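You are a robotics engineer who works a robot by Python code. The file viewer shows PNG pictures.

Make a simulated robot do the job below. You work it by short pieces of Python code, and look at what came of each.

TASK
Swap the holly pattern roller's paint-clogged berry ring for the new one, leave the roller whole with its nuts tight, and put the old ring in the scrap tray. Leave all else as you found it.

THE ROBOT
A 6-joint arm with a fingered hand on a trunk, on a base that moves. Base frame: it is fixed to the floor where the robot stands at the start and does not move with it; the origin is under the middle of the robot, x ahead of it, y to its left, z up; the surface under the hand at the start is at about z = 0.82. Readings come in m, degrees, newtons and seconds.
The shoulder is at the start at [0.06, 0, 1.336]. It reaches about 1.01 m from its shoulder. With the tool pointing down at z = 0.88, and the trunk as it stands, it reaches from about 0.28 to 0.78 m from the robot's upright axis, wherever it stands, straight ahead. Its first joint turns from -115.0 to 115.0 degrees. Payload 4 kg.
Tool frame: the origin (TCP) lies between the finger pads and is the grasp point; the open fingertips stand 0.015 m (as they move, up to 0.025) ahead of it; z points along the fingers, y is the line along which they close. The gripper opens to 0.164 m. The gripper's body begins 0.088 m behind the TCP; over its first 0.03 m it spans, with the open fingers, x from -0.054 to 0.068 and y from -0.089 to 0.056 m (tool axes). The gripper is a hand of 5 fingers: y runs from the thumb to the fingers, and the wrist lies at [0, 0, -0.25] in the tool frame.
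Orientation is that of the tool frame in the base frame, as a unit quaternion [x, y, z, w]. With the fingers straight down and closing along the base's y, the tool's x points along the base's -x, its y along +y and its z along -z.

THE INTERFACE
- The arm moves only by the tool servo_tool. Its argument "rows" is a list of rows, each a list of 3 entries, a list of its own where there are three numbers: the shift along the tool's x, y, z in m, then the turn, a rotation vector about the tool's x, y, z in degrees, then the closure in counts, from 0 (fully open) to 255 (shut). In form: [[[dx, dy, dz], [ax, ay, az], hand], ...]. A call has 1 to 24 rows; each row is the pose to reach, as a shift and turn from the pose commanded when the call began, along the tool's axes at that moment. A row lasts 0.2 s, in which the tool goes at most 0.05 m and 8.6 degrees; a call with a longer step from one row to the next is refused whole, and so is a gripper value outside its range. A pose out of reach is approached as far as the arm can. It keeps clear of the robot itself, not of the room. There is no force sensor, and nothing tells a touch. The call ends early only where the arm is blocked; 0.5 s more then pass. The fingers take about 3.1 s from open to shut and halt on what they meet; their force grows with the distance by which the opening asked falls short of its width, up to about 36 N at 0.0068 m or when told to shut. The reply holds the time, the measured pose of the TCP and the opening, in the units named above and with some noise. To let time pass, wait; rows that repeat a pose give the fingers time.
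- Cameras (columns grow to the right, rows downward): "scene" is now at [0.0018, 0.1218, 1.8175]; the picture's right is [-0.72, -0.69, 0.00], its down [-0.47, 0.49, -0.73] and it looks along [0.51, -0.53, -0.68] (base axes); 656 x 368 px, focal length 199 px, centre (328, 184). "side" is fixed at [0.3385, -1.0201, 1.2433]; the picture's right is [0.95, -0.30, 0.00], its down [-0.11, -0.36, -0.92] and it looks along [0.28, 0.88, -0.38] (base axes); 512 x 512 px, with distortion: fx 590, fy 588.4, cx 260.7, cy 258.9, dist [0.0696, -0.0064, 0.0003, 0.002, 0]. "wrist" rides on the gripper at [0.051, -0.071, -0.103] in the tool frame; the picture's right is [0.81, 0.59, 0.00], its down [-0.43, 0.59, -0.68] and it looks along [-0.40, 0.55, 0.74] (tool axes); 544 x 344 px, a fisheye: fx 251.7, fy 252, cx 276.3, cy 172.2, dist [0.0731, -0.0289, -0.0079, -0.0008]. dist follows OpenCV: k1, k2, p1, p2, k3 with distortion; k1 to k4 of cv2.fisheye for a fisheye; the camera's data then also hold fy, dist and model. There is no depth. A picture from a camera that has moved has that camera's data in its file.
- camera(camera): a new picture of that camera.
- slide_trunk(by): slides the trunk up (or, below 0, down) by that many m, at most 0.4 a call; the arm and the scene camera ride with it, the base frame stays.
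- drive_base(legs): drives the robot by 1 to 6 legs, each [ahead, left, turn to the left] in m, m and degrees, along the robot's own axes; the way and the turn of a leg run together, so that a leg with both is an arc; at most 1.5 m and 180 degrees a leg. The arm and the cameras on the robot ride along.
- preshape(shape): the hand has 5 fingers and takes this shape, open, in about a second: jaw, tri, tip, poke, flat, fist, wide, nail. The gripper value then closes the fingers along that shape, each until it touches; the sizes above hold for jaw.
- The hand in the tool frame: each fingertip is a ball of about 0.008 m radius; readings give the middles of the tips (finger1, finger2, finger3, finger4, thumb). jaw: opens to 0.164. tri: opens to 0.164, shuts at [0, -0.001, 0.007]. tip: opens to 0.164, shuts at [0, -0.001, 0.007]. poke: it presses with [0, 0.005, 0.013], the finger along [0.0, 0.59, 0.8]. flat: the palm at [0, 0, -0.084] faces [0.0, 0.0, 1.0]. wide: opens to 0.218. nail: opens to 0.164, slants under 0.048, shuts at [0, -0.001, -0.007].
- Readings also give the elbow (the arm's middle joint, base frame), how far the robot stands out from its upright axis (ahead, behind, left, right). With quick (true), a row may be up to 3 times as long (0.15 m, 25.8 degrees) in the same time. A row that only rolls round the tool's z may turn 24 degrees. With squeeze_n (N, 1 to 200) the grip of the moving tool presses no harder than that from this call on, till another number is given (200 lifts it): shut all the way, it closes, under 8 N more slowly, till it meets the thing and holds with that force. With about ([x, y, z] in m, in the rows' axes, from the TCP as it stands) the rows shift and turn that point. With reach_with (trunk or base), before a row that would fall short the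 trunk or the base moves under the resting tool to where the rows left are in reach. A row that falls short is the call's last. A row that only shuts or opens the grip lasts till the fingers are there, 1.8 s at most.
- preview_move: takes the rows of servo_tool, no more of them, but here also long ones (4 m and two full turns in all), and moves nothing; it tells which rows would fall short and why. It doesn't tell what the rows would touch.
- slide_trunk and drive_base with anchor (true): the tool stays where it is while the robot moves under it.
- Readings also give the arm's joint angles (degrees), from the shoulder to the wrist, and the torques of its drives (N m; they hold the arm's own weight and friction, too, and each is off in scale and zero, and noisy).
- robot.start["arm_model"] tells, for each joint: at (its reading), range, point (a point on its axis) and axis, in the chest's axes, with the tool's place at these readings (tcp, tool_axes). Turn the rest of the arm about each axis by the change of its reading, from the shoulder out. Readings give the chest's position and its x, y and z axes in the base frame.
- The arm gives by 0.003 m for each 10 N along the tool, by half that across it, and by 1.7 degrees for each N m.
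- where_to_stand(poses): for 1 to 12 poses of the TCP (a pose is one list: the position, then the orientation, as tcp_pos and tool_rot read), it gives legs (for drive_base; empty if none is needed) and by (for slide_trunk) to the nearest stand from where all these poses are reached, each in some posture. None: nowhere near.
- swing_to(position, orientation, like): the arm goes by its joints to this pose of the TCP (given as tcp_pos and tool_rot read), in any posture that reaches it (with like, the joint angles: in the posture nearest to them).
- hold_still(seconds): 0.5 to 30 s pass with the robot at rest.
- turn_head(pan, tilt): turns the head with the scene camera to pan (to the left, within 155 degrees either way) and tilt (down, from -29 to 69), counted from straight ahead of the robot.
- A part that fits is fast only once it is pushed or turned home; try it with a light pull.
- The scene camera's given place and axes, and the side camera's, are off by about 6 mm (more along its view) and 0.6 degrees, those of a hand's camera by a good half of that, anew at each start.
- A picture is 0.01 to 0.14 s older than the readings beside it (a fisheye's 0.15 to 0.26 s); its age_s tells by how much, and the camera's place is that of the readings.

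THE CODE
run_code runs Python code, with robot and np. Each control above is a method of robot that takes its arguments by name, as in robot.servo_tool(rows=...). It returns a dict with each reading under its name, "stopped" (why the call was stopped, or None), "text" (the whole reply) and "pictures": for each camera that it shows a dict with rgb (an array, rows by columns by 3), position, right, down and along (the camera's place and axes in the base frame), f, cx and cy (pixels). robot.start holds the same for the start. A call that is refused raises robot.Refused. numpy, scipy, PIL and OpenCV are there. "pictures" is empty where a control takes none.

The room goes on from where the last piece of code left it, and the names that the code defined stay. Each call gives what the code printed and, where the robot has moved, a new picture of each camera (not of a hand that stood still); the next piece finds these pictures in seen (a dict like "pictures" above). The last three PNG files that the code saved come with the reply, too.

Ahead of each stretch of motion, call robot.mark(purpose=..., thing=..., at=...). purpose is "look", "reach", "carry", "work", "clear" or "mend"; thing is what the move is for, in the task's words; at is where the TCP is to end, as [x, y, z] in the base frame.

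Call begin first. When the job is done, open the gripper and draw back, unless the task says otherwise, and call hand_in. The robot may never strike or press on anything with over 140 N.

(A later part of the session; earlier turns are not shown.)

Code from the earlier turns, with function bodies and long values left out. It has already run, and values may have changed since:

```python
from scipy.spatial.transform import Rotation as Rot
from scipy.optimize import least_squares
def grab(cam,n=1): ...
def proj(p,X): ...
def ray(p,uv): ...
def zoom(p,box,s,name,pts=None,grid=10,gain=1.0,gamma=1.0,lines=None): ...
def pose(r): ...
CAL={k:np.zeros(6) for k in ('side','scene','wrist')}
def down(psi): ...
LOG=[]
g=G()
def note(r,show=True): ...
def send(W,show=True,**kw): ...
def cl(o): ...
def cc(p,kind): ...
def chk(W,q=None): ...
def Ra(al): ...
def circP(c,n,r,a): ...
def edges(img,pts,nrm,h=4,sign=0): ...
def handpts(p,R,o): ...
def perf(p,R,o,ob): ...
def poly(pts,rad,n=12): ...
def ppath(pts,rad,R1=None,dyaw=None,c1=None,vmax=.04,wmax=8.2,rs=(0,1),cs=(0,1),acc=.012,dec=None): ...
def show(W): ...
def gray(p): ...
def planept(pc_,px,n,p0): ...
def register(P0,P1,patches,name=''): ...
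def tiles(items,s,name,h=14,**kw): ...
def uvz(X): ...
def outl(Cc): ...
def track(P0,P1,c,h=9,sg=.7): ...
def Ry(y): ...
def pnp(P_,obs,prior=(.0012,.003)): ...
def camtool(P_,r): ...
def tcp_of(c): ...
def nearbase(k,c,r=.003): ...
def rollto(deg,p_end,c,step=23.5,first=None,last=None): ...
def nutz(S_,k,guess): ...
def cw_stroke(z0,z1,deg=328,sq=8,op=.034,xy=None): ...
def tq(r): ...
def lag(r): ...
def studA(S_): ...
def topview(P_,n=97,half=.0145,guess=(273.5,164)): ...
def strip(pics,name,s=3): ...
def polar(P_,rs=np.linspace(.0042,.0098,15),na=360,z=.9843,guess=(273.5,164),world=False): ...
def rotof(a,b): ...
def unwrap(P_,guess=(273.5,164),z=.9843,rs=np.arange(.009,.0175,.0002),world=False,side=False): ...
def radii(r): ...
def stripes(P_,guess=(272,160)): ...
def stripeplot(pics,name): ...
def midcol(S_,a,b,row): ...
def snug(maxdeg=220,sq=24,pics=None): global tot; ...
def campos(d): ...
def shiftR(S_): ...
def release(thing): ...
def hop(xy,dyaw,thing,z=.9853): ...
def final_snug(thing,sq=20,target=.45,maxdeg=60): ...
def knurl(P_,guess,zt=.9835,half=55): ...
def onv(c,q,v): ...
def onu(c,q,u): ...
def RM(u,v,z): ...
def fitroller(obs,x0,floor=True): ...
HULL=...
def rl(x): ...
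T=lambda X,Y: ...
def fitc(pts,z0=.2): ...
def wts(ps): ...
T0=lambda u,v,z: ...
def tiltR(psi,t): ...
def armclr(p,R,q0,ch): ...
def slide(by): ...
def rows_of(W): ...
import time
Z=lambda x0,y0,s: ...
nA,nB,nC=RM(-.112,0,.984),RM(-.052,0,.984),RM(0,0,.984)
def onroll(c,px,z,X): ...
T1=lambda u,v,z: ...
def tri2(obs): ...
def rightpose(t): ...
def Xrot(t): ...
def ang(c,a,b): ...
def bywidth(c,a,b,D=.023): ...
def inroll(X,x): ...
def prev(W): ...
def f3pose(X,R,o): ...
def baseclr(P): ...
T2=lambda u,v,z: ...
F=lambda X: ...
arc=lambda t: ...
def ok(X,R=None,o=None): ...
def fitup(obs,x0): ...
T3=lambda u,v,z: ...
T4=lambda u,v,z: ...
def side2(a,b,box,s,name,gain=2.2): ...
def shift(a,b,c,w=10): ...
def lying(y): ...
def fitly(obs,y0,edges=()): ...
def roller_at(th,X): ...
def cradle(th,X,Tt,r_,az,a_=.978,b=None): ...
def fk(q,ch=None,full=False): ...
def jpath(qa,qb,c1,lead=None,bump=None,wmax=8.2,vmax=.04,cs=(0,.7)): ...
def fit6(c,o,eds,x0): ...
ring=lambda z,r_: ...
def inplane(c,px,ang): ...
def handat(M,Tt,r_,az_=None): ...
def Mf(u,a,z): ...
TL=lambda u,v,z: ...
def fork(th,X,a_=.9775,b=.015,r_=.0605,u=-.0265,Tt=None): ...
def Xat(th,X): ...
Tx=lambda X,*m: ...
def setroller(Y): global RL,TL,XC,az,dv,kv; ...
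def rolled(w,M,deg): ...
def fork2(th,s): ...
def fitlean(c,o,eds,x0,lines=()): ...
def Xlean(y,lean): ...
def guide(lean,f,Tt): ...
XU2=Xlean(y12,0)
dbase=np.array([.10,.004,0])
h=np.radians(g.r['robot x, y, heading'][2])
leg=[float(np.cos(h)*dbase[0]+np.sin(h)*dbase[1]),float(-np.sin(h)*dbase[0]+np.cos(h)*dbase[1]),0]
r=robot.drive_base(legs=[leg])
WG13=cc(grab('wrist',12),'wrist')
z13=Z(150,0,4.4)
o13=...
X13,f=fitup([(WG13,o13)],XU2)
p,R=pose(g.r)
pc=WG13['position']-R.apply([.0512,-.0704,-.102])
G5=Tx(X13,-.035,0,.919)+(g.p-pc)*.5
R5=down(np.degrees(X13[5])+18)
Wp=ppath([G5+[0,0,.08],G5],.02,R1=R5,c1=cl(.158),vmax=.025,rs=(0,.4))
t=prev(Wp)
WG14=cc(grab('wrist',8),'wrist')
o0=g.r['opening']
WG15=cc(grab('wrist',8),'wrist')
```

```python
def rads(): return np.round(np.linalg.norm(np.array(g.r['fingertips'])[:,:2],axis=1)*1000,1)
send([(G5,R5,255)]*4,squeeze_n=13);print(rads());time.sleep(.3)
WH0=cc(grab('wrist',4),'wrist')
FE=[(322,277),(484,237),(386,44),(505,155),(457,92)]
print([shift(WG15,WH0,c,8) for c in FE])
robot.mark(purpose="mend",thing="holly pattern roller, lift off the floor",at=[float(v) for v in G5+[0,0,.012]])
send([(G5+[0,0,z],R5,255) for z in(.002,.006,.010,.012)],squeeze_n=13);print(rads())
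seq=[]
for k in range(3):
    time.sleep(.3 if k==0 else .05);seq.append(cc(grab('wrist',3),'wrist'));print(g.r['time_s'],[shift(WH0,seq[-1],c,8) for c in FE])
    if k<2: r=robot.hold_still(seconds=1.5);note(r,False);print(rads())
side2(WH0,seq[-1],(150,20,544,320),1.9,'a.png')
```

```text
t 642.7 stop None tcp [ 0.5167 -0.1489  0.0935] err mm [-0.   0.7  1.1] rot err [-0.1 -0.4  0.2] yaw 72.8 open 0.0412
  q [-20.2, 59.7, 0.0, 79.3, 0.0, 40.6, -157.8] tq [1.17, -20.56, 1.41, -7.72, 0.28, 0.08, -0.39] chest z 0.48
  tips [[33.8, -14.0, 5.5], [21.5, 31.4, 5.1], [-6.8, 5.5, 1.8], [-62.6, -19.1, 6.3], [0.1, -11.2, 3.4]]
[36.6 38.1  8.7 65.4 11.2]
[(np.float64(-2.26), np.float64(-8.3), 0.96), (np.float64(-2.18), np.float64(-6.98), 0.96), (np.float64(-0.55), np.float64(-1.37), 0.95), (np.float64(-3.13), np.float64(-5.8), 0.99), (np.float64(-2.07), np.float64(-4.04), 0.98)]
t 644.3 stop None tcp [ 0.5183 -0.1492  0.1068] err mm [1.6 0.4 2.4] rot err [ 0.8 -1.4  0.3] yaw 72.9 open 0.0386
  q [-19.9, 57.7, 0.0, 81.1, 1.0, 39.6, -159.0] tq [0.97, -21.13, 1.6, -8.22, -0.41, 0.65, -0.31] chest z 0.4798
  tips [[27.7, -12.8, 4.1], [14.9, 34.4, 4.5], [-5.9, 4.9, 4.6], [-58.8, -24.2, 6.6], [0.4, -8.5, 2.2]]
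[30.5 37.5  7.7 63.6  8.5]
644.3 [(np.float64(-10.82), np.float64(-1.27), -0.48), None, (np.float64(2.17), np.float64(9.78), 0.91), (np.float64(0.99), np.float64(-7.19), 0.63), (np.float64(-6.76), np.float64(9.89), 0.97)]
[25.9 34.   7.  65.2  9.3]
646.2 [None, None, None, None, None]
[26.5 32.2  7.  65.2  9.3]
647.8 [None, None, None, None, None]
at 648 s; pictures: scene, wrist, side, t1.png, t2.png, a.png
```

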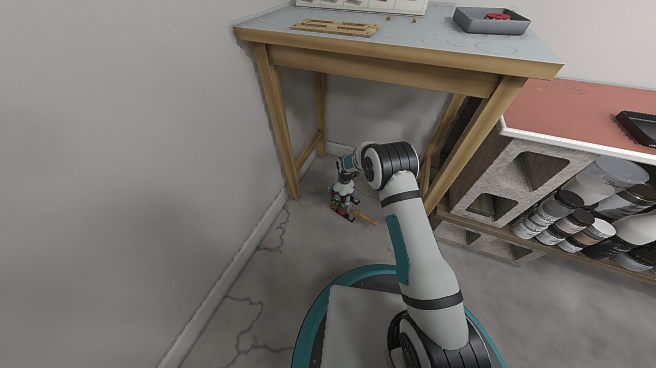

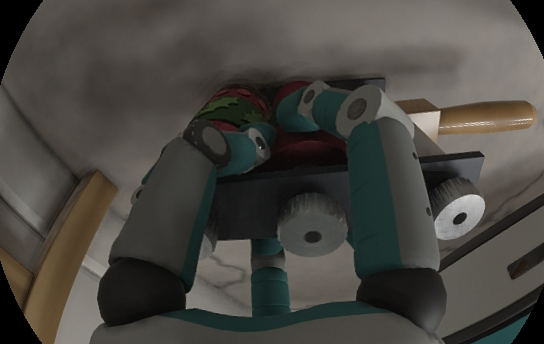

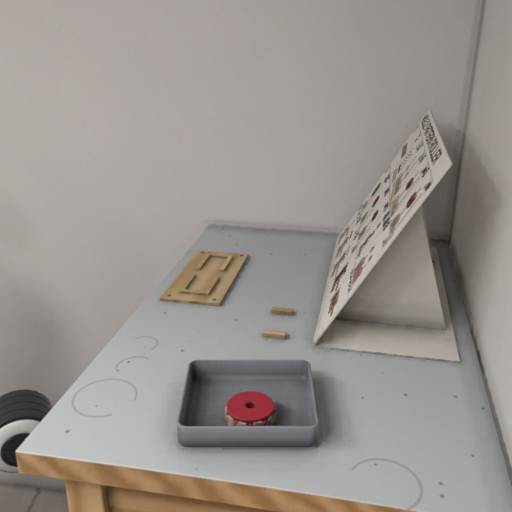

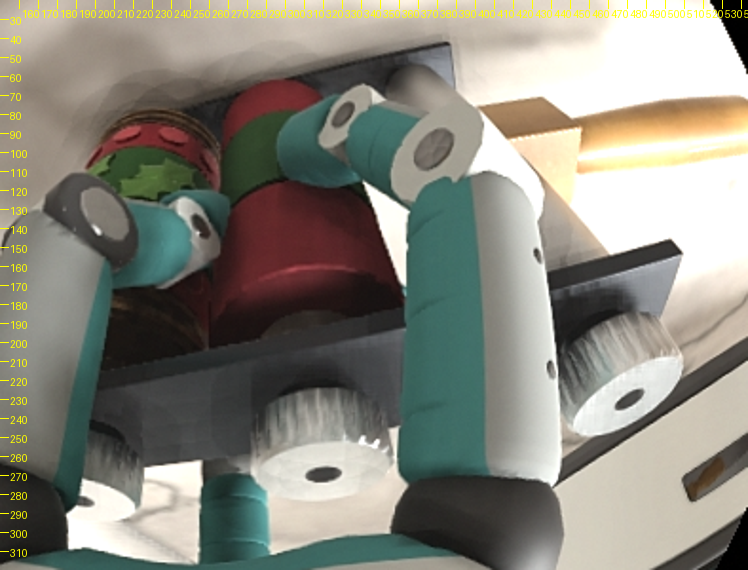

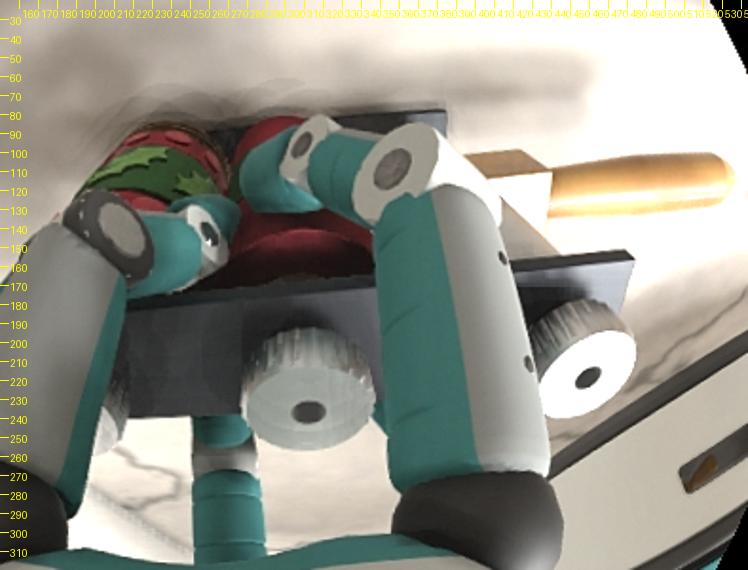

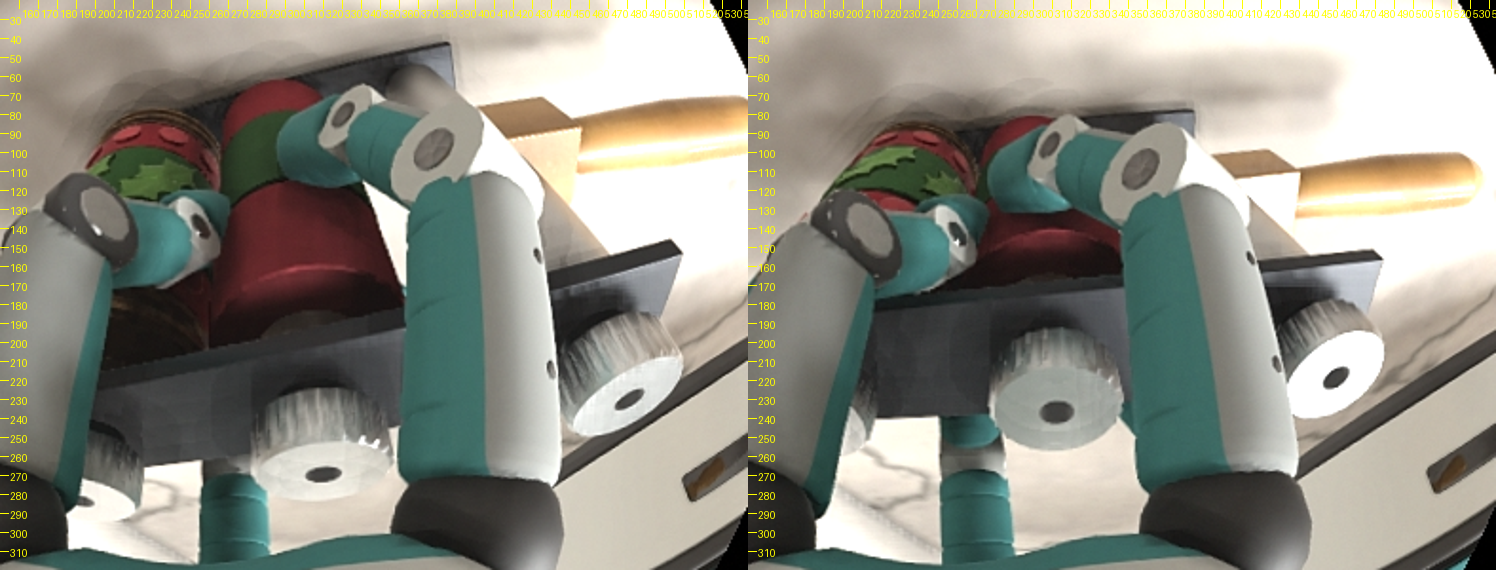

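```python
WH1=cc(grab('wrist',8),'wrist');print(np.abs(WH1['avg']-seq[-1]['avg']).mean(),np.abs(seq[1]['avg']-seq[-1]['avg']).mean())
zoom(WH1,(170,50,544,280),3.3,'a.png',gain=2.4,gamma=.8)
print(g.r['text'])
```

```text
5.4610043 5.003983
time_s: 647.8
tcp_pos: [0.518, -0.1504, 0.1075]
tool_rot: [-0.594, 0.805, 0.0, 0.01]
opening: 0.0305
shape: jaw
fingertips: [[0.0227, -0.0137, 0.0036], [0.0025, 0.0321, 0.0013], [-0.0063, -0.0031, 0.001], [-0.0594, -0.027, 0.0064], [-0.0004, -0.0093, 0.0054]]
joint angles: [-19.9, 57.8, 0.0, 80.8, 0.9, 40.4, -158.7]
joint torques: [0.81, -19.86, 1.74, -7.06, -0.24, 0.48, -0.39]
elbow: [0.2194, -0.1741, 0.635]
trunk travel left (down, up): [-0.009, 0.981]
robot x, y, heading: [-0.1588, -0.1882, -15.0]
stands out: [0.736, 0.353, 0.308, 0.317]
chest position: [-0.1593, -0.1874, 0.4798]
chest axes: [[0.965, -0.2622, -0.0014], [0.2622, 0.965, -0.0015], [0.0018, 0.001, 1.0]]
head pan, tilt: [8.0, 50.0]
at 651 s; pictures: a.png
```

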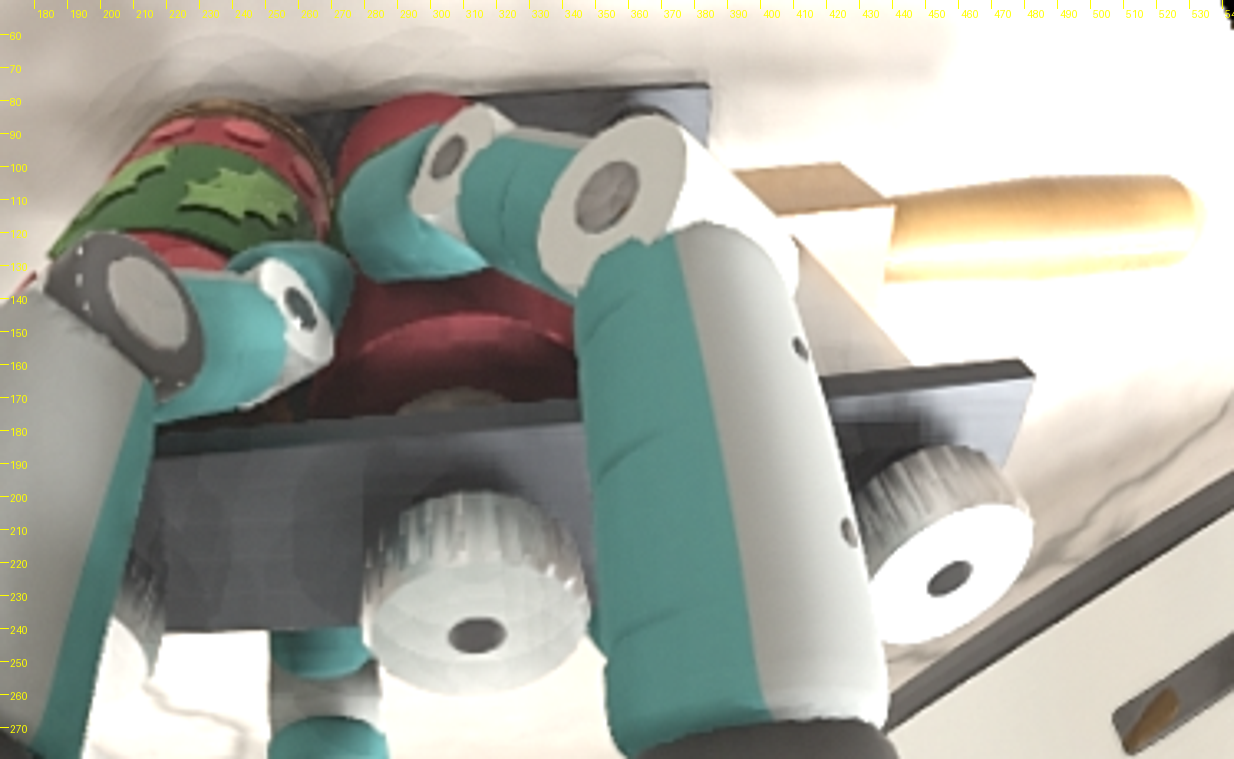

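```python
zh=Z(170,50,3.3)
oh=[(nB,zh(477,635)),(nA,zh(950,578)),(RM(-.131,.0165,.968),zh(1035,378)),(RM(-.131,.0165,.964),zh(1020,358)),(RM(-.131,.0165,.826),zh(708,83)),(RM(-.131,.0165,.830),zh(710,89))]
def fitfree(c,o,lines,x0,floor=True):
    def res(x):
        R=Rot.from_rotvec(x[3:]);e=[]
        for v,z,q in lines:
            o_,d_=ray(c,q);a=R.apply([1,0,0]);n=np.cross(d_,a);n/=np.linalg.norm(n);e.append(((R.apply(RM(0,v,z))+x[:3]-o_)@n)/.0007)
        if floor: e.append((R.apply(HULL)+x[:3])[:,2].min()/.003)
        return np.r_[np.concatenate([proj(c,R.apply(m)+x[:3])[0]-q for m,q in o]),e]
    r=least_squares(res,x0,x_scale=[.01]*3+[.1]*3,loss='soft_l1');return r.x,np.round(r.fun,1)
Xh,f=fitfree(WH1,oh,[(.0165,.968,zh(400,438)),(.0165,.968,zh(160,462)),(-.0165,.968,zh(200,632)),(-.0165,.968,zh(350,628)),(.0165,.826,zh(330,108))],X13)
Rh_=Rot.from_rotvec(Xh[3:]);up=Rh_.apply([0,0,1]);lean=np.degrees(np.arccos(up[2]));print(Xh,f,Rh_.as_matrix().T.round(3),lean)
print([np.round(Tx(Xh,u,v,.826),4) for u in(.019,-.131) for v in(.0165,-.0165)],inroll(pose(g.r)[0],Xh))
dsh=-np.array([up[0],up[1],0])*.09*.8
robot.mark(purpose="mend",thing="holly pattern roller, stand it straight and ease the grip",at=[float(v) for v in g.p+dsh])
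if lean<20:
    p0=g.p.copy();send([(p0+dsh*f_,g.R,255) for f_ in(.3,.7,1,1)],squeeze_n=3);print(rads())
WH2=cc(grab('wrist',4),'wrist');zoom(WH2,(150,20,544,320),3.1,'a.png',gain=2.4,gamma=.8)
```

```text
[ 0.5327 -0.1133  0.0023  0.1147  0.038   0.7688] [-0.2 -0.3 -0.7 -1.1  1.1  0.4  0.9  1.4 -1.  -0.2 -0.1 -0.9 -0.4  0.4 -0.2  0.4 -1.2 -0.2] [[ 0.718  0.696  0.008]
 [-0.691  0.713  0.117]
 [ 0.076 -0.09   0.993]] 6.755830852640015
[array([ 0.5578, -0.1118,  0.0005]), array([ 0.535 , -0.0883,  0.0044]), array([ 0.45  , -0.2162, -0.0006]), array([ 0.4272, -0.1926,  0.0032])] [-35.6   3.9 932.7]
t 652.3 stop None tcp [ 0.5125 -0.1423  0.1072] err mm [1.3 0.8 2.8] rot err [ 0.4 -0.3  0. ] yaw 72.6 open 0.0327
  q [-20.7, 57.5, 0.0, 81.5, 0.7, 40.5, -157.6] tq [1.23, -19.91, 1.27, -7.13, 0.01, 0.08, -0.55] chest z 0.4799
  tips [[32.7, -13.5, 6.8], [16.7, 34.0, 6.6], [-7.1, 6.2, 5.1], [-61.4, -25.7, 6.0], [0.5, -11.2, 5.7]]
[35.4 37.9  9.4 66.6 11.2]
at 652 s; pictures: scene, wrist, side, a.png
```

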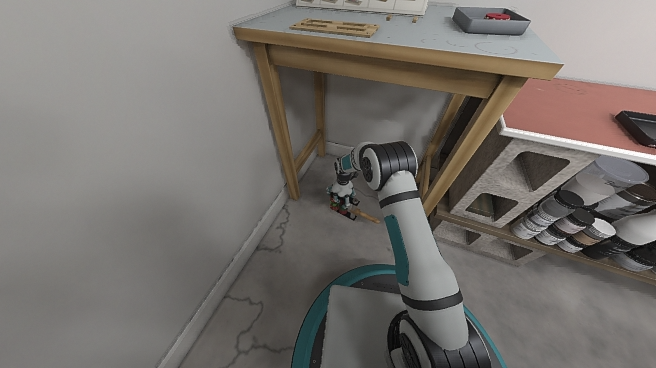

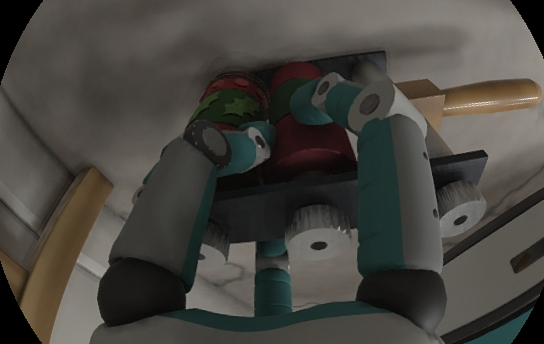

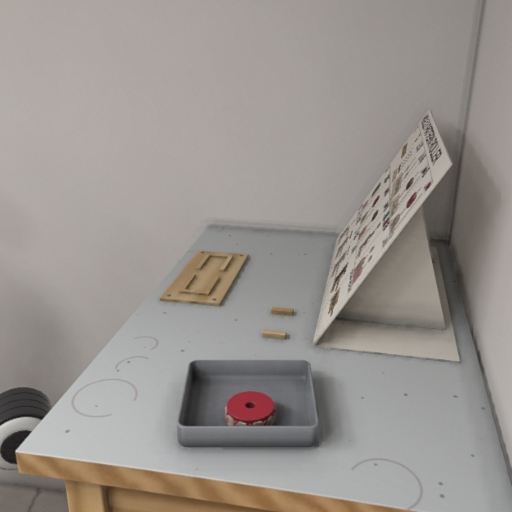

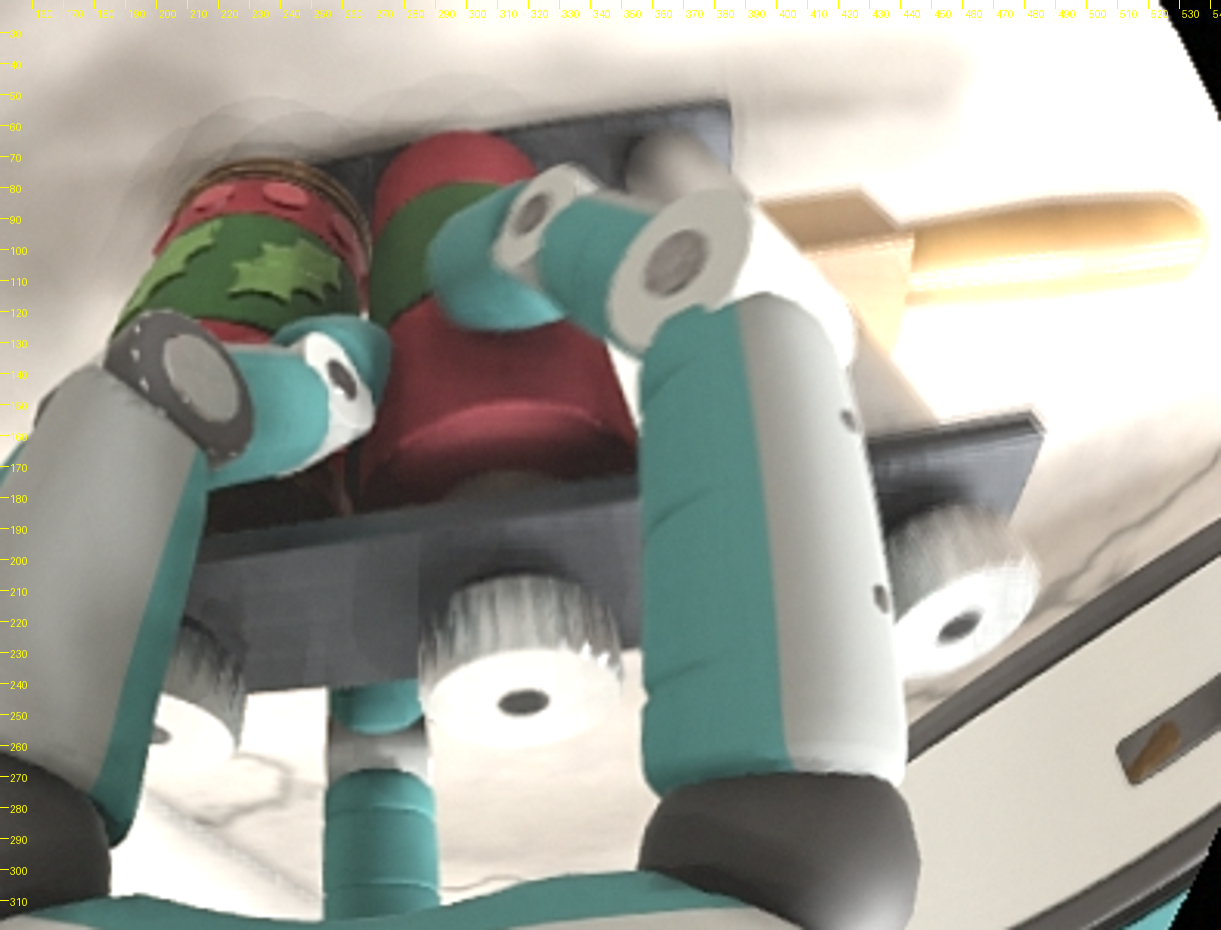

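```python
send([(g.p,g.R,cl(.15))],squeeze_n=3);time.sleep(1.0);print(rads())
WH3=cc(grab('wrist',10),'wrist');zoom(WH3,(130,20,544,320),3,'a.png',gain=2.4,gamma=.8)
```

```text
t 658.0 stop None tcp [ 0.5107 -0.1431  0.1033] err mm [-0.5  0.  -1.1] rot err [-0.1  0.1  0.2] yaw 72.8 open 0.1559
  q [-20.8, 57.9, 0.0, 81.1, 0.0, 40.8, -157.2] tq [0.56, -24.16, 1.36, -10.02, 0.15, 0.02, -0.29] chest z 0.4799
  tips [[85.1, -27.5, 7.5], [52.7, 72.7, 7.8], [-49.2, 68.0, 6.9], [-85.7, -28.6, 6.2], [0.1, -83.4, 7.2]]
[89.4 89.8 83.9 90.3 83.4]
at 658 s; pictures: scene, wrist, side, a.png
```

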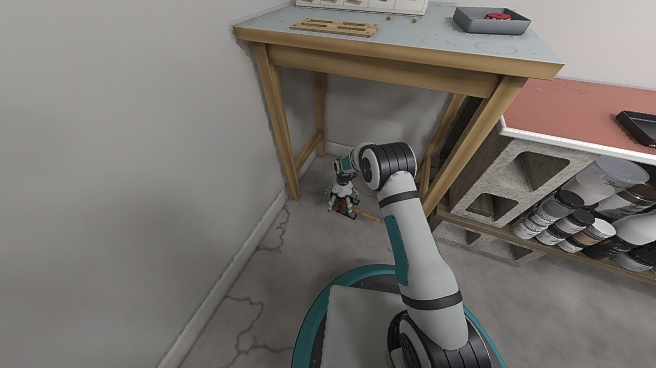

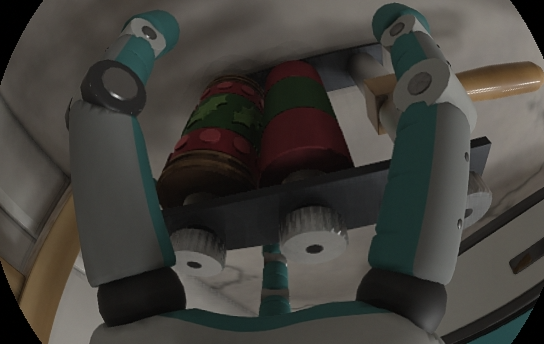

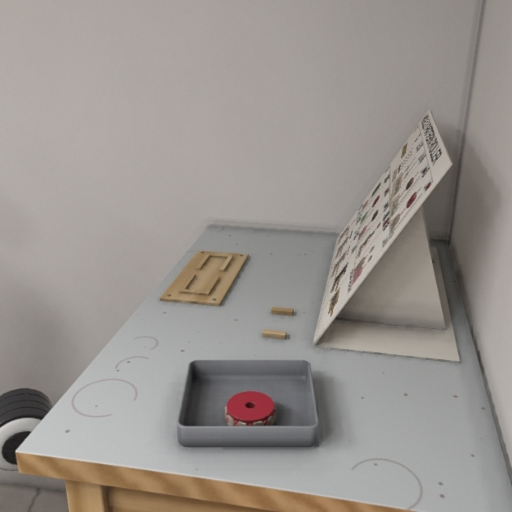

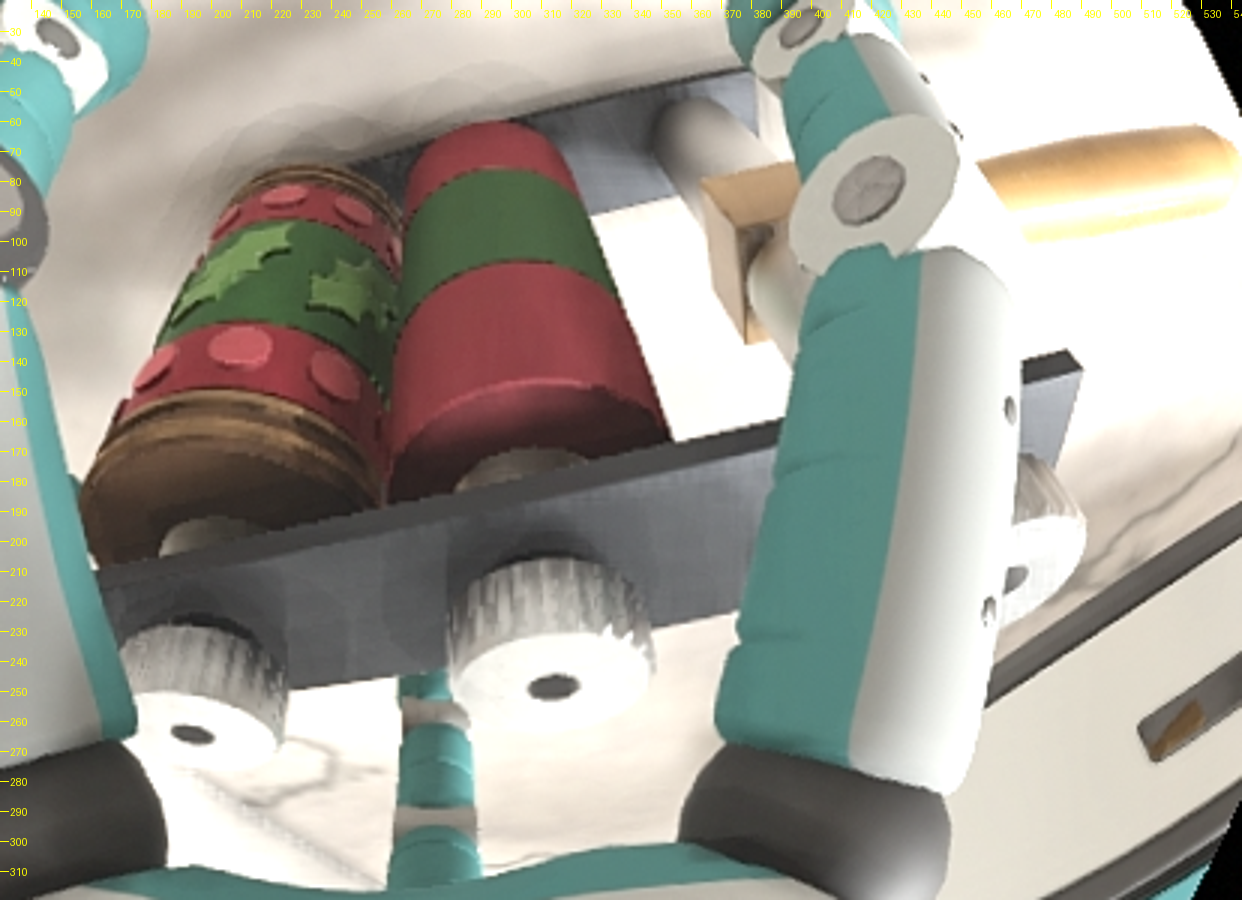

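```python
import inspect
print(g.p, g.R.as_quat(), g.c)
print({k:v for k,v in g.r.items() if k not in('pictures','text')})
print(X13)
```

```text
[ 0.5112 -0.1431  0.1044] [-0.5919  0.806   0.      0.    ] 21.768292682926848
{'stopped': None, 'time_s': 658.0, 'tcp_pos': [0.5107, -0.1431, 0.1033], 'tool_rot': [-0.593, 0.805, 0.0, -0.001], 'opening': 0.1559, 'shape': 'jaw', 'fingertips': [[0.0851, -0.0275, 0.0075], [0.0527, 0.0727, 0.0078], [-0.0492, 0.068, 0.0069], [-0.0857, -0.0286, 0.0062], [0.0001, -0.0834, 0.0072]], 'joint angles': [-20.8, 57.9, 0.0, 81.1, 0.0, 40.8, -157.2], 'joint torques': [0.56, -24.16, 1.36, -10.02, 0.15, 0.02, -0.29], 'elbow': [0.2167, -0.1727, 0.6364], "joints allow a turn about the tool's z of": [330.0, -10.0], 'trunk travel left (down, up)': [-0.009, 0.981], 'robot x, y, heading': [-0.1588, -0.1882, -15.0], 'stands out': [0.729, 0.353, 0.315, 0.317], 'chest position': [-0.159, -0.1873, 0.4799], 'chest axes': [[0.965, -0.2623, -0.002], [0.2623, 0.965, -0.0017], [0.0024, 0.0011, 1.0]], 'head pan, tilt': [8.0, 50.0]}
[ 0.5368 -0.122  -0.0003  0.      0.      0.9526]
at 658 s; pictures: none, as the robot has not moved
```

```python
WH4=grab('wrist',4);SH4=grab('scene',4)
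zoom(WH4,(0,0,544,344),2.4,'/tmp/w.png',grid=50,gamma=.7)
zoom(SH4,(0,0,656,368),2,'/tmp/s.png',grid=50,gamma=.7)
zoom(WH4,(130,20,530,340),3,'/tmp/w2.png',grid=20,gamma=.7,lines=[proj(WH4,L) for L in rl(X13)])
```

```text
at 658 s; pictures: w.png, s.png, w2.png
```

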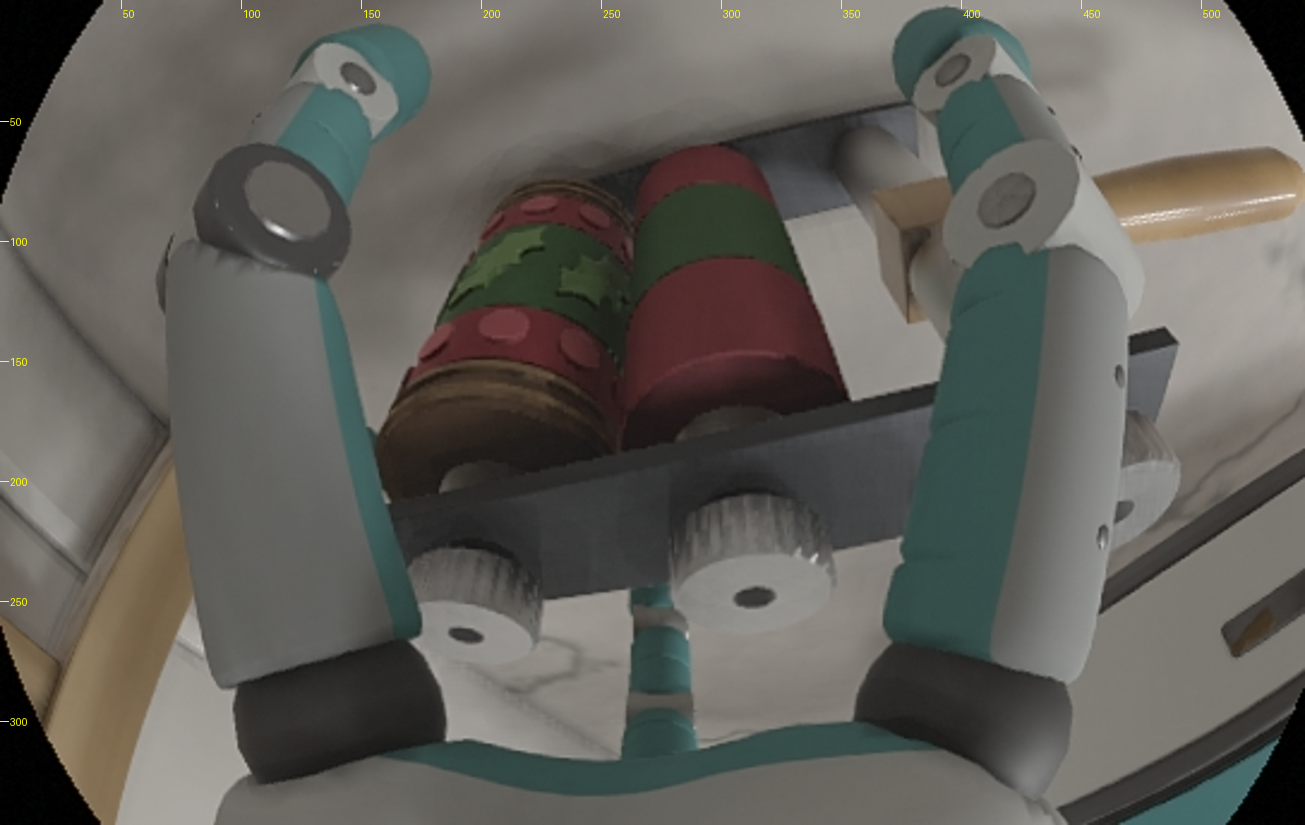

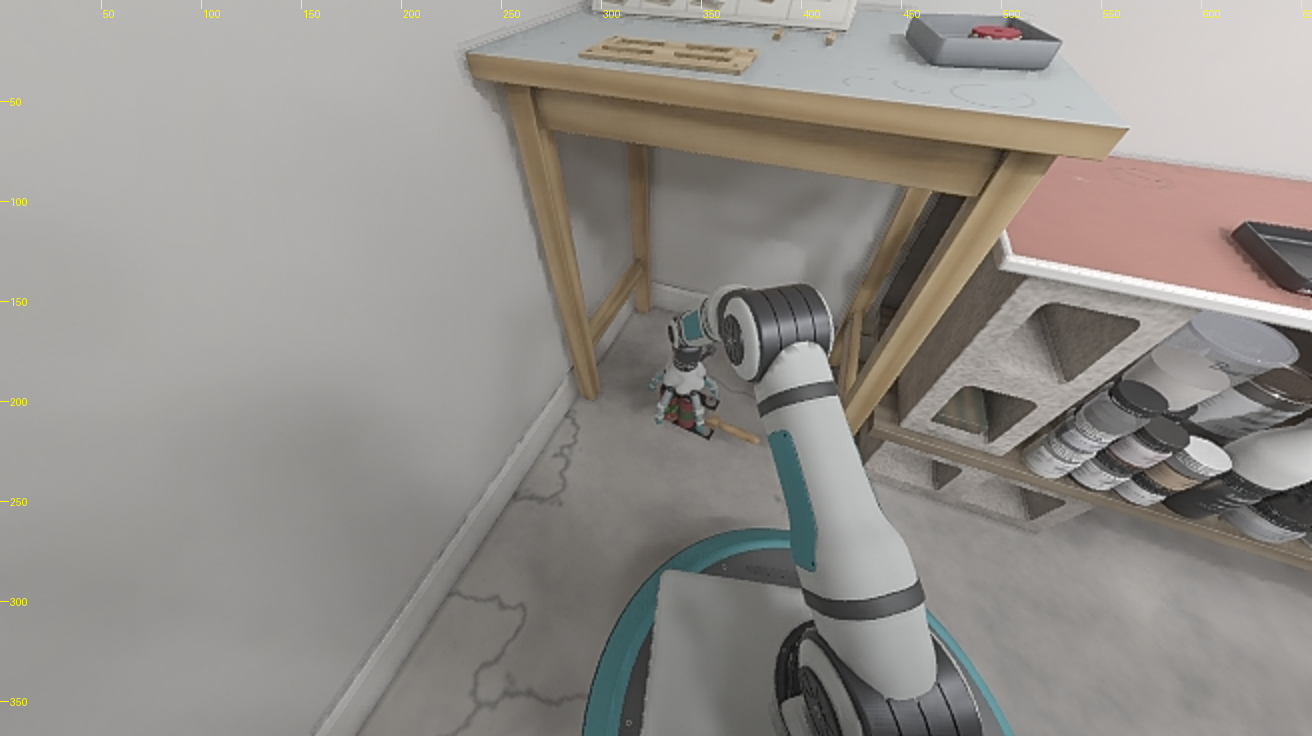

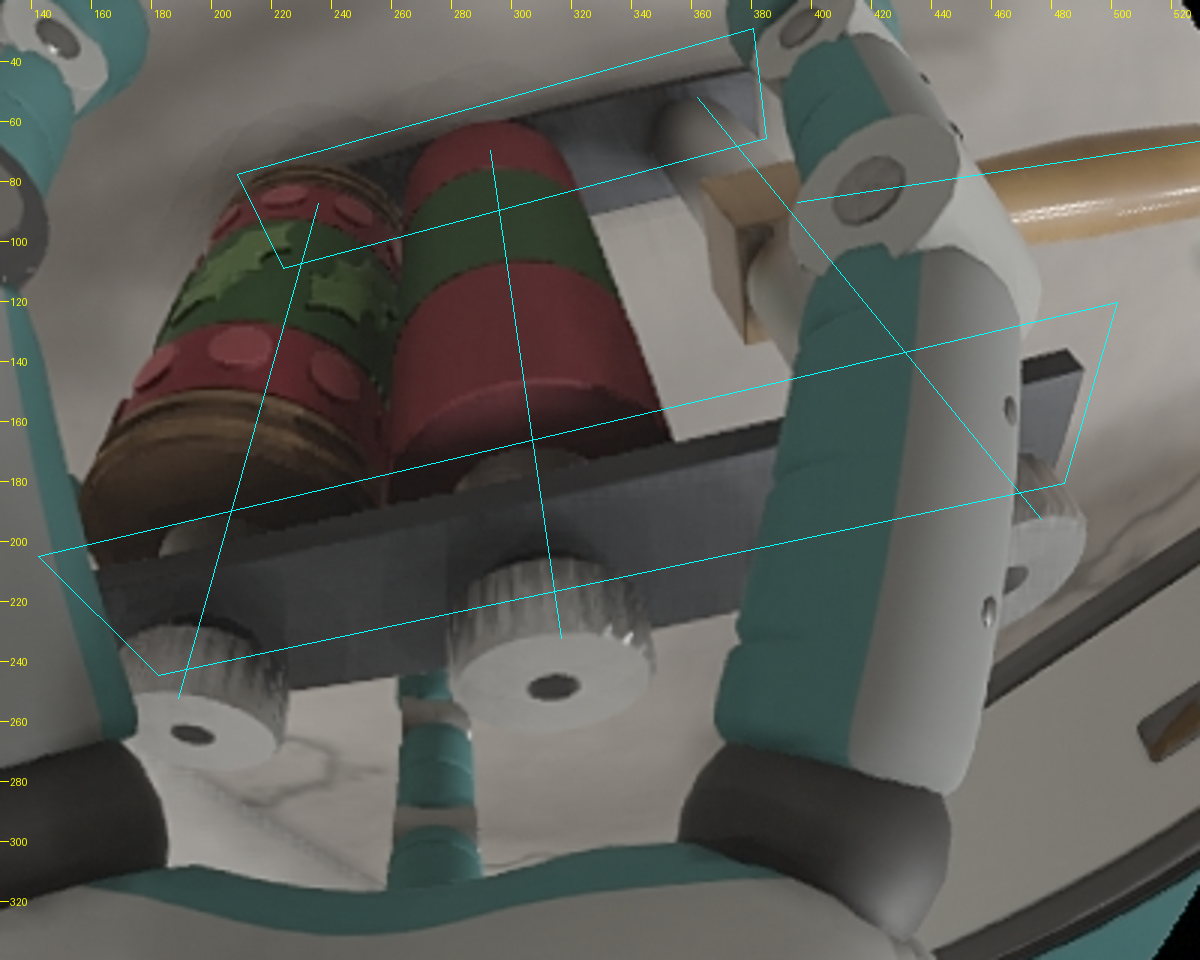

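```python
print(CAL.keys())
c=cc(WH4,'wrist');z=Z(130,20,3)
obs=[(nB,z(554,686)),(nC,z(193,735)),(RM(-.131,.0165,.968),z(1084,370)),(RM(-.131,.0165,.964),z(1067,349)),(RM(-.131,.0165,.830),z(755,70))]
X14,res=fitup([(c,obs)],X13);print(X14,np.degrees(X14[5]),res)
zoom(WH4,(130,20,530,340),3,'/tmp/w2.png',grid=20,gamma=.7,lines=[proj(c,L) for L in rl(X14)])
print(nA,nB,nC)
print(robot.start['arm_model'])
print(robot.start['text'][:3000])
```

```text
dict_keys(['side', 'scene', 'wrist'])
[ 0.5298 -0.1143 -0.0005  0.      0.      0.9495] 54.403933650352734 [-1.  -0.4  0.9 -0.4  0.4  0.   0.7  1.  -0.8 -0.8 -0.2]
[-0.112  0.     0.158] [-0.052  0.     0.158] [0.    0.    0.158]
{'at': [48.84, 25.23, 0.0, 119.98, -0.01, 34.8, -138.83], 'range': [[-112.0, 112.0], [-18.0, 155.0], [0.0, 0.0], [2.0, 147.0], [-164.0, 164.0], [-81.0, 81.0], [-172.0, 172.0]], 'point': [[0.059, 0.0006, -0.0996], [0.059, 0.0006, 0.0004], [0.0886, -0.0333, 0.0961], [0.1809, -0.139, 0.303], [0.2506, -0.2187, 0.2191], [0.354, -0.3369, -0.0065], [0.3541, -0.3369, -0.0765]], 'axis': [[0.0008, -0.0005, -1.0], [0.7528, 0.6582, 0.0003], [0.0, 0.0, 0.0], [0.7528, 0.6582, 0.0003], [0.3762, -0.43, -0.8207], [0.7528, 0.6583, 0.0002], [0.0006, -0.0004, -1.0]], 'slides': [False, False, False, False, False, False, False], 'tcp': [0.3542, -0.337, -0.2565], 'tool_axes': [[-1.0, -0.0001, -0.0006], [0.0, 1.0, -0.0004], [0.0006, -0.0004, -1.0]]}
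time_s: 0.0
tcp_pos: [0.3564, -0.3384, 1.0787]
tool_rot: [0.0, 1.0, -0.001, -0.002]
opening: 0.1639
shape: jaw
fingertips: [[0.0849, -0.0283, 0.007], [0.0533, 0.0726, 0.0068], [-0.0535, 0.0731, 0.0064], [-0.0856, -0.0277, 0.0071], [-0.0006, -0.0901, 0.0076]]
joint angles: [48.8, 25.2, 0.0, 120.0, 0.0, 34.8, -138.8]
joint torques: [0.99, -16.52, 0.74, -8.73, 0.13, 0.01, -0.32]
elbow: [0.1812, -0.1381, 1.6366]
trunk travel left (down, up): [-0.864, 0.126]
robot x, y, heading: [-0.0026, -0.0006, -0.2]
stands out: [0.453, 0.343, 0.308, 0.437]
chest position: [-0.0001, -0.0007, 1.3359]
chest axes: [[1.0, 0.0, -0.0008], [0.0, 1.0, 0.0005], [0.0008, -0.0005, 1.0]]
head pan, tilt: [-46.1, 42.9]
at 658 s; pictures: w2.png
```

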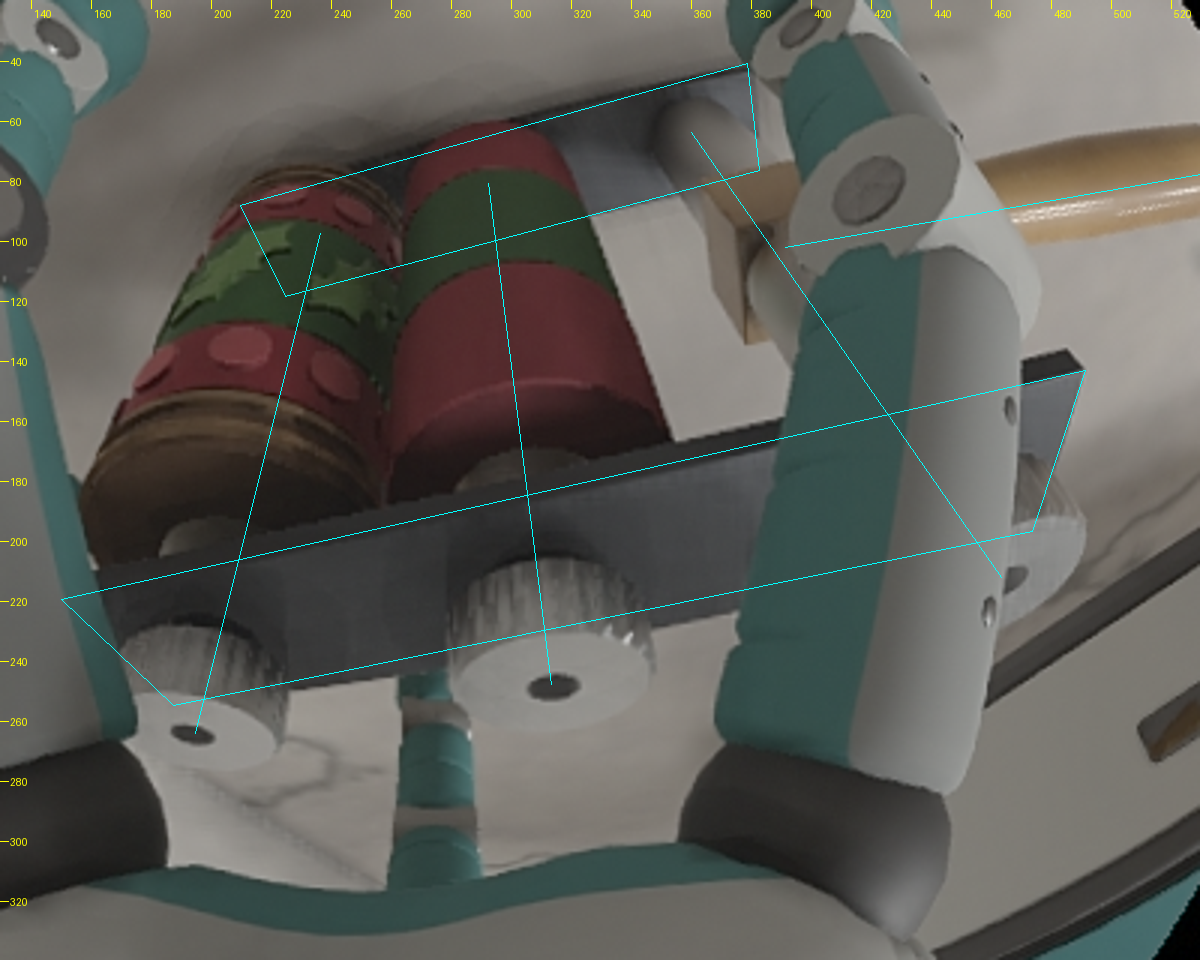

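```python
print(len(LOG))
for L in LOG[-48:]:
    t=np.array(L['fingertips']);r=np.hypot(t[:,0],t[:,1])*1000;a=np.degrees(np.arctan2(t[:,1],t[:,0]))%360
    print(L['time_s'],L['shape'],np.round(L['tcp_pos'],3),'op',L['opening'],'r',np.round(r).astype(int),'a',np.round(a).astype(int),'z',np.round(t[:,2]*1000).astype(int),'tq',L['joint torques'][1],L['joint torques'][3])
print(set(L['shape'] for L in LOG))
```

```text
259
537.5 tri [0.409 0.009 1.019] op 0.1637 r [115  90  90 116  90] a [342  54 127 198 270] z [-9  7  7 -8  7] tq -13.26 -6.41
539.8 tri [0.399 0.111 1.102] op 0.0881 r [118  51  52 113  51] a [341  53 125 198 270] z [-10   6   6  -7   6] tq -10.94 -8.44
545.1 tri [0.399 0.11  0.702] op 0.0894 r [118  52  53 119  53] a [342  54 127 198 269] z [-11   6   7 -11   7] tq -11.19 -8.32
550.5 tri [0.398 0.11  0.3  ] op 0.0894 r [118  52  53 119  53] a [342  54 127 198 269] z [-11   6   7 -11   7] tq -11.56 -7.95
551.7 tri [0.399 0.11  0.247] op 0.0894 r [118  52  53 119  53] a [342  54 127 198 269] z [-11   6   7 -11   7] tq -11.34 -9.48
555.9 tri [ 0.352 -0.25   0.17 ] op 0.0766 r [118  45  46 117  46] a [341  55 127 197 270] z [-11   6   7 -10   6] tq -15.07 -6.6
557.6 tri [ 0.332 -0.248  0.069] op 0.0569 r [118  36  37 118  37] a [341  53 125 198 270] z [-11   7   7 -10   7] tq -17.85 -4.74
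559.5 tri [ 0.33  -0.25   0.063] op 0.0364 r [115  25  26 116  26] a [342  54 127 198 271] z [-8  7  7 -9  6] tq -17.49 -4.21
560.8 tri [ 0.33  -0.25   0.063] op 0.013 r [116  14  11 117  19] a [342  52 122 198 269] z [-8  7  8 -9  7] tq -16.82 -4.31
562.9 tri [ 0.346 -0.249  0.066] op 0.0089 r [113   4   5 113  11] a [342  15 142 198 274] z [-6  4  5 -6  4] tq -20.18 -5.62
564.0 tri [ 0.33  -0.25   0.064] op 0.008 r [97  4  6 99 11] a [342  15 144 198 271] z [5 4 5 3 3] tq -19.24 -4.72
565.9 tri [ 0.33  -0.25   0.064] op 0.0551 r [119  35  36 120  36] a [342  53 126 198 270] z [-11   8   7 -11   6] tq -18.2 -5.71
568.9 tri [ 0.352 -0.2    0.166] op 0.1235 r [119  72  71 120  71] a [342  54 126 198 270] z [-11   8   7 -11   8] tq -14.01 -6.51
570.0 tri [ 0.35  -0.199  0.16 ] op 0.1392 r [119  78  78 120  78] a [342  54 126 198 270] z [-11   6   7 -11   7] tq -14.21 -6.76
573.6 tri [ 0.402 -0.205  0.143] op 0.1394 r [119  78  79 120  79] a [342  54 127 198 270] z [-11   6   6 -11   7] tq -17.39 -7.5
580.1 tri [ 0.445 -0.087  0.203] op 0.1024 r [118  60  59 115  59] a [342  54 126 198 271] z [-12   7   7  -8   6] tq -14.59 -8.08
581.1 tri [ 0.387 -0.086  0.204] op 0.105 r [119  60  61 117  60] a [342  55 125 198 270] z [-11   5   7  -9   6] tq -14.37 -7.98
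583.0 tri [ 0.389 -0.11   0.141] op 0.0584 r [115  36  36 115  34] a [342  54 126 198 270] z [-8  6  6 -8  5] tq -16.39 -6.36
584.4 tri [ 0.386 -0.112  0.14 ] op 0.0447 r [115  28  28 115  26] a [342  54 126 198 268] z [-7  7  6 -8  5] tq -16.09 -6.22
585.5 tri [ 0.385 -0.112  0.14 ] op 0.0289 r [115  29  29 116  19] a [342  55 125 198 269] z [-8  7  8 -8  8] tq -16.45 -7.12
588.1 tri [ 0.385 -0.111  0.168] op 0.0277 r [100  26  17  98   9] a [342  42 113 199 268] z [3 4 3 3 4] tq -19.06 -10.04
593.8 tri [ 0.14  -0.417  0.171] op 0.0 r [94  8  6 94  4] a [342  42 136 198 270] z [5 7 9 5 5] tq -15.84 -6.94
595.4 tri [ 0.141 -0.416  0.171] op 0.0 r [94  8  6 94  4] a [342  42 136 198 270] z [5 7 9 5 5] tq -15.64 -6.91
601.4 tri [ 0.308 -0.095  0.096] op 0.0605 r [119  38  38 119  38] a [342  54 125 198 270] z [-12   7   6 -11   6] tq -19.11 -4.06
602.0 tri [ 0.306 -0.09   0.088] op 0.0605 r [119  38  38 119  38] a [342  54 125 198 270] z [-12   7   6 -11   6] tq -19.06 -3.64
603.6 tri [ 0.319 -0.094  0.039] op 0.0604 r [119  37  37 119  38] a [342  54 127 198 270] z [-12   6   6 -11   6] tq -19.76 -3.97
605.8 tri [ 0.323 -0.093  0.039] op 0.0412 r [118  28  27 114  29] a [342  52 129 197 271] z [-9  6  6 -7  7] tq -17.74 -4.2
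607.8 tri [ 0.321 -0.092  0.036] op 0.0329 r [118  22  20 117  26] a [342  41 137 198 270] z [ -9   5   5 -10   7] tq -15.16 -3.35
610.3 tri [ 0.351 -0.078  0.047] op 0.1188 r [119  67  80 119  65] a [342  55 126 198 270] z [-11   6   5 -11   7] tq -20.99 -5.23
611.8 tri [ 0.373 -0.078  0.049] op 0.1314 r [119  74  74 119  74] a [342  53 126 198 270] z [-11   6   7 -11   7] tq -22.2 -6.63
613.5 tri [ 0.368 -0.079  0.043] op 0.1071 r [116  64  63 117  59] a [342  51 128 198 270] z [ -9   6   6 -10   7] tq -21.91 -6.38
615.6 tri [ 0.378 -0.079  0.071] op 0.1062 r [116  61  61 116  59] a [342  54 128 198 270] z [ -9   6   7 -10   7] tq -24.45 -9.46
619.1 tri [ 0.453 -0.105  0.146] op 0.1047 r [116  60  61 116  59] a [342  54 126 198 270] z [ -9   6   6 -10   7] tq -23.87 -10.61
621.3 tri [ 0.382 -0.057  0.056] op 0.1302 r [116  75  75 116  74] a [342  54 126 198 270] z [ -9   7   7 -10   8] tq -22.61 -6.77
623.2 tri [ 0.396 -0.064  0.045] op 0.1086 r [112  65  63 112  60] a [342  51 130 198 270] z [-4  7  7 -5  6] tq -24.31 -7.62
626.1 tri [ 0.501 -0.122  0.164] op 0.1133 r [117  65  65 119  65] a [342  53 126 198 270] z [ -9   8   7 -11   7] tq -26.72 -11.29
629.4 tri [ 0.546 -0.161  0.166] op 0.1154 r [118  66  65 119  65] a [343  55 126 198 270] z [-10   6   6 -11   7] tq -27.09 -11.86
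631.9 tri [ 0.419 -0.155  0.21 ] op 0.1142 r [118  65  65 119  65] a [343  54 126 198 270] z [-10   8   6 -11   7] tq -22.83 -11.28
632.8 jaw [ 0.419 -0.155  0.209] op 0.1608 r [89 90 89 91 88] a [342  54 127 198 270] z [8 6 7 7 7] tq -23.82 -10.9
634.2 jaw [ 0.518 -0.15   0.21 ] op 0.1637 r [90 91 90 90 90] a [342  54 126 198 270] z [7 8 6 6 6] tq -22.66 -10.67
636.1 jaw [ 0.515 -0.15   0.091] op 0.1591 r [87 87 87 88 88] a [342  55 127 198 270] z [8 7 7 8 6] tq -25.98 -9.55
641.6 jaw [ 0.515 -0.15   0.092] op 0.0433 r [43 42 17 68 18] a [342  54 125 198 270] z [7 7 7 6 7] tq -24.05 -9.58
642.7 jaw [ 0.517 -0.149  0.094] op 0.0412 r [37 38  9 65 11] a [338  56 141 197 271] z [6 5 2 6 3] tq -20.56 -7.72
644.3 jaw [ 0.518 -0.149  0.107] op 0.0386 r [31 37  8 64  9] a [335  67 140 202 273] z [4 4 5 7 2] tq -21.13 -8.22
646.2 jaw [ 0.518 -0.15   0.108] op 0.0309 r [26 34  7 65  9] a [331  86 206 204 268] z [4 2 1 6 5] tq -19.96 -6.65
647.8 jaw [ 0.518 -0.15   0.108] op 0.0305 r [27 32  7 65  9] a [329  86 206 204 268] z [4 1 1 6 5] tq -19.86 -7.06
652.3 jaw [ 0.512 -0.142  0.107] op 0.0327 r [35 38  9 67 11] a [338  64 139 203 273] z [7 7 5 6 6] tq -19.91 -7.13
658.0 jaw [ 0.511 -0.143  0.103] op 0.1559 r [89 90 84 90 83] a [342  54 126 198 270] z [8 8 7 6 7] tq -24.16 -10.02
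{'tri', 'jaw'}
at 658 s; pictures: none, as the robot has not moved
```

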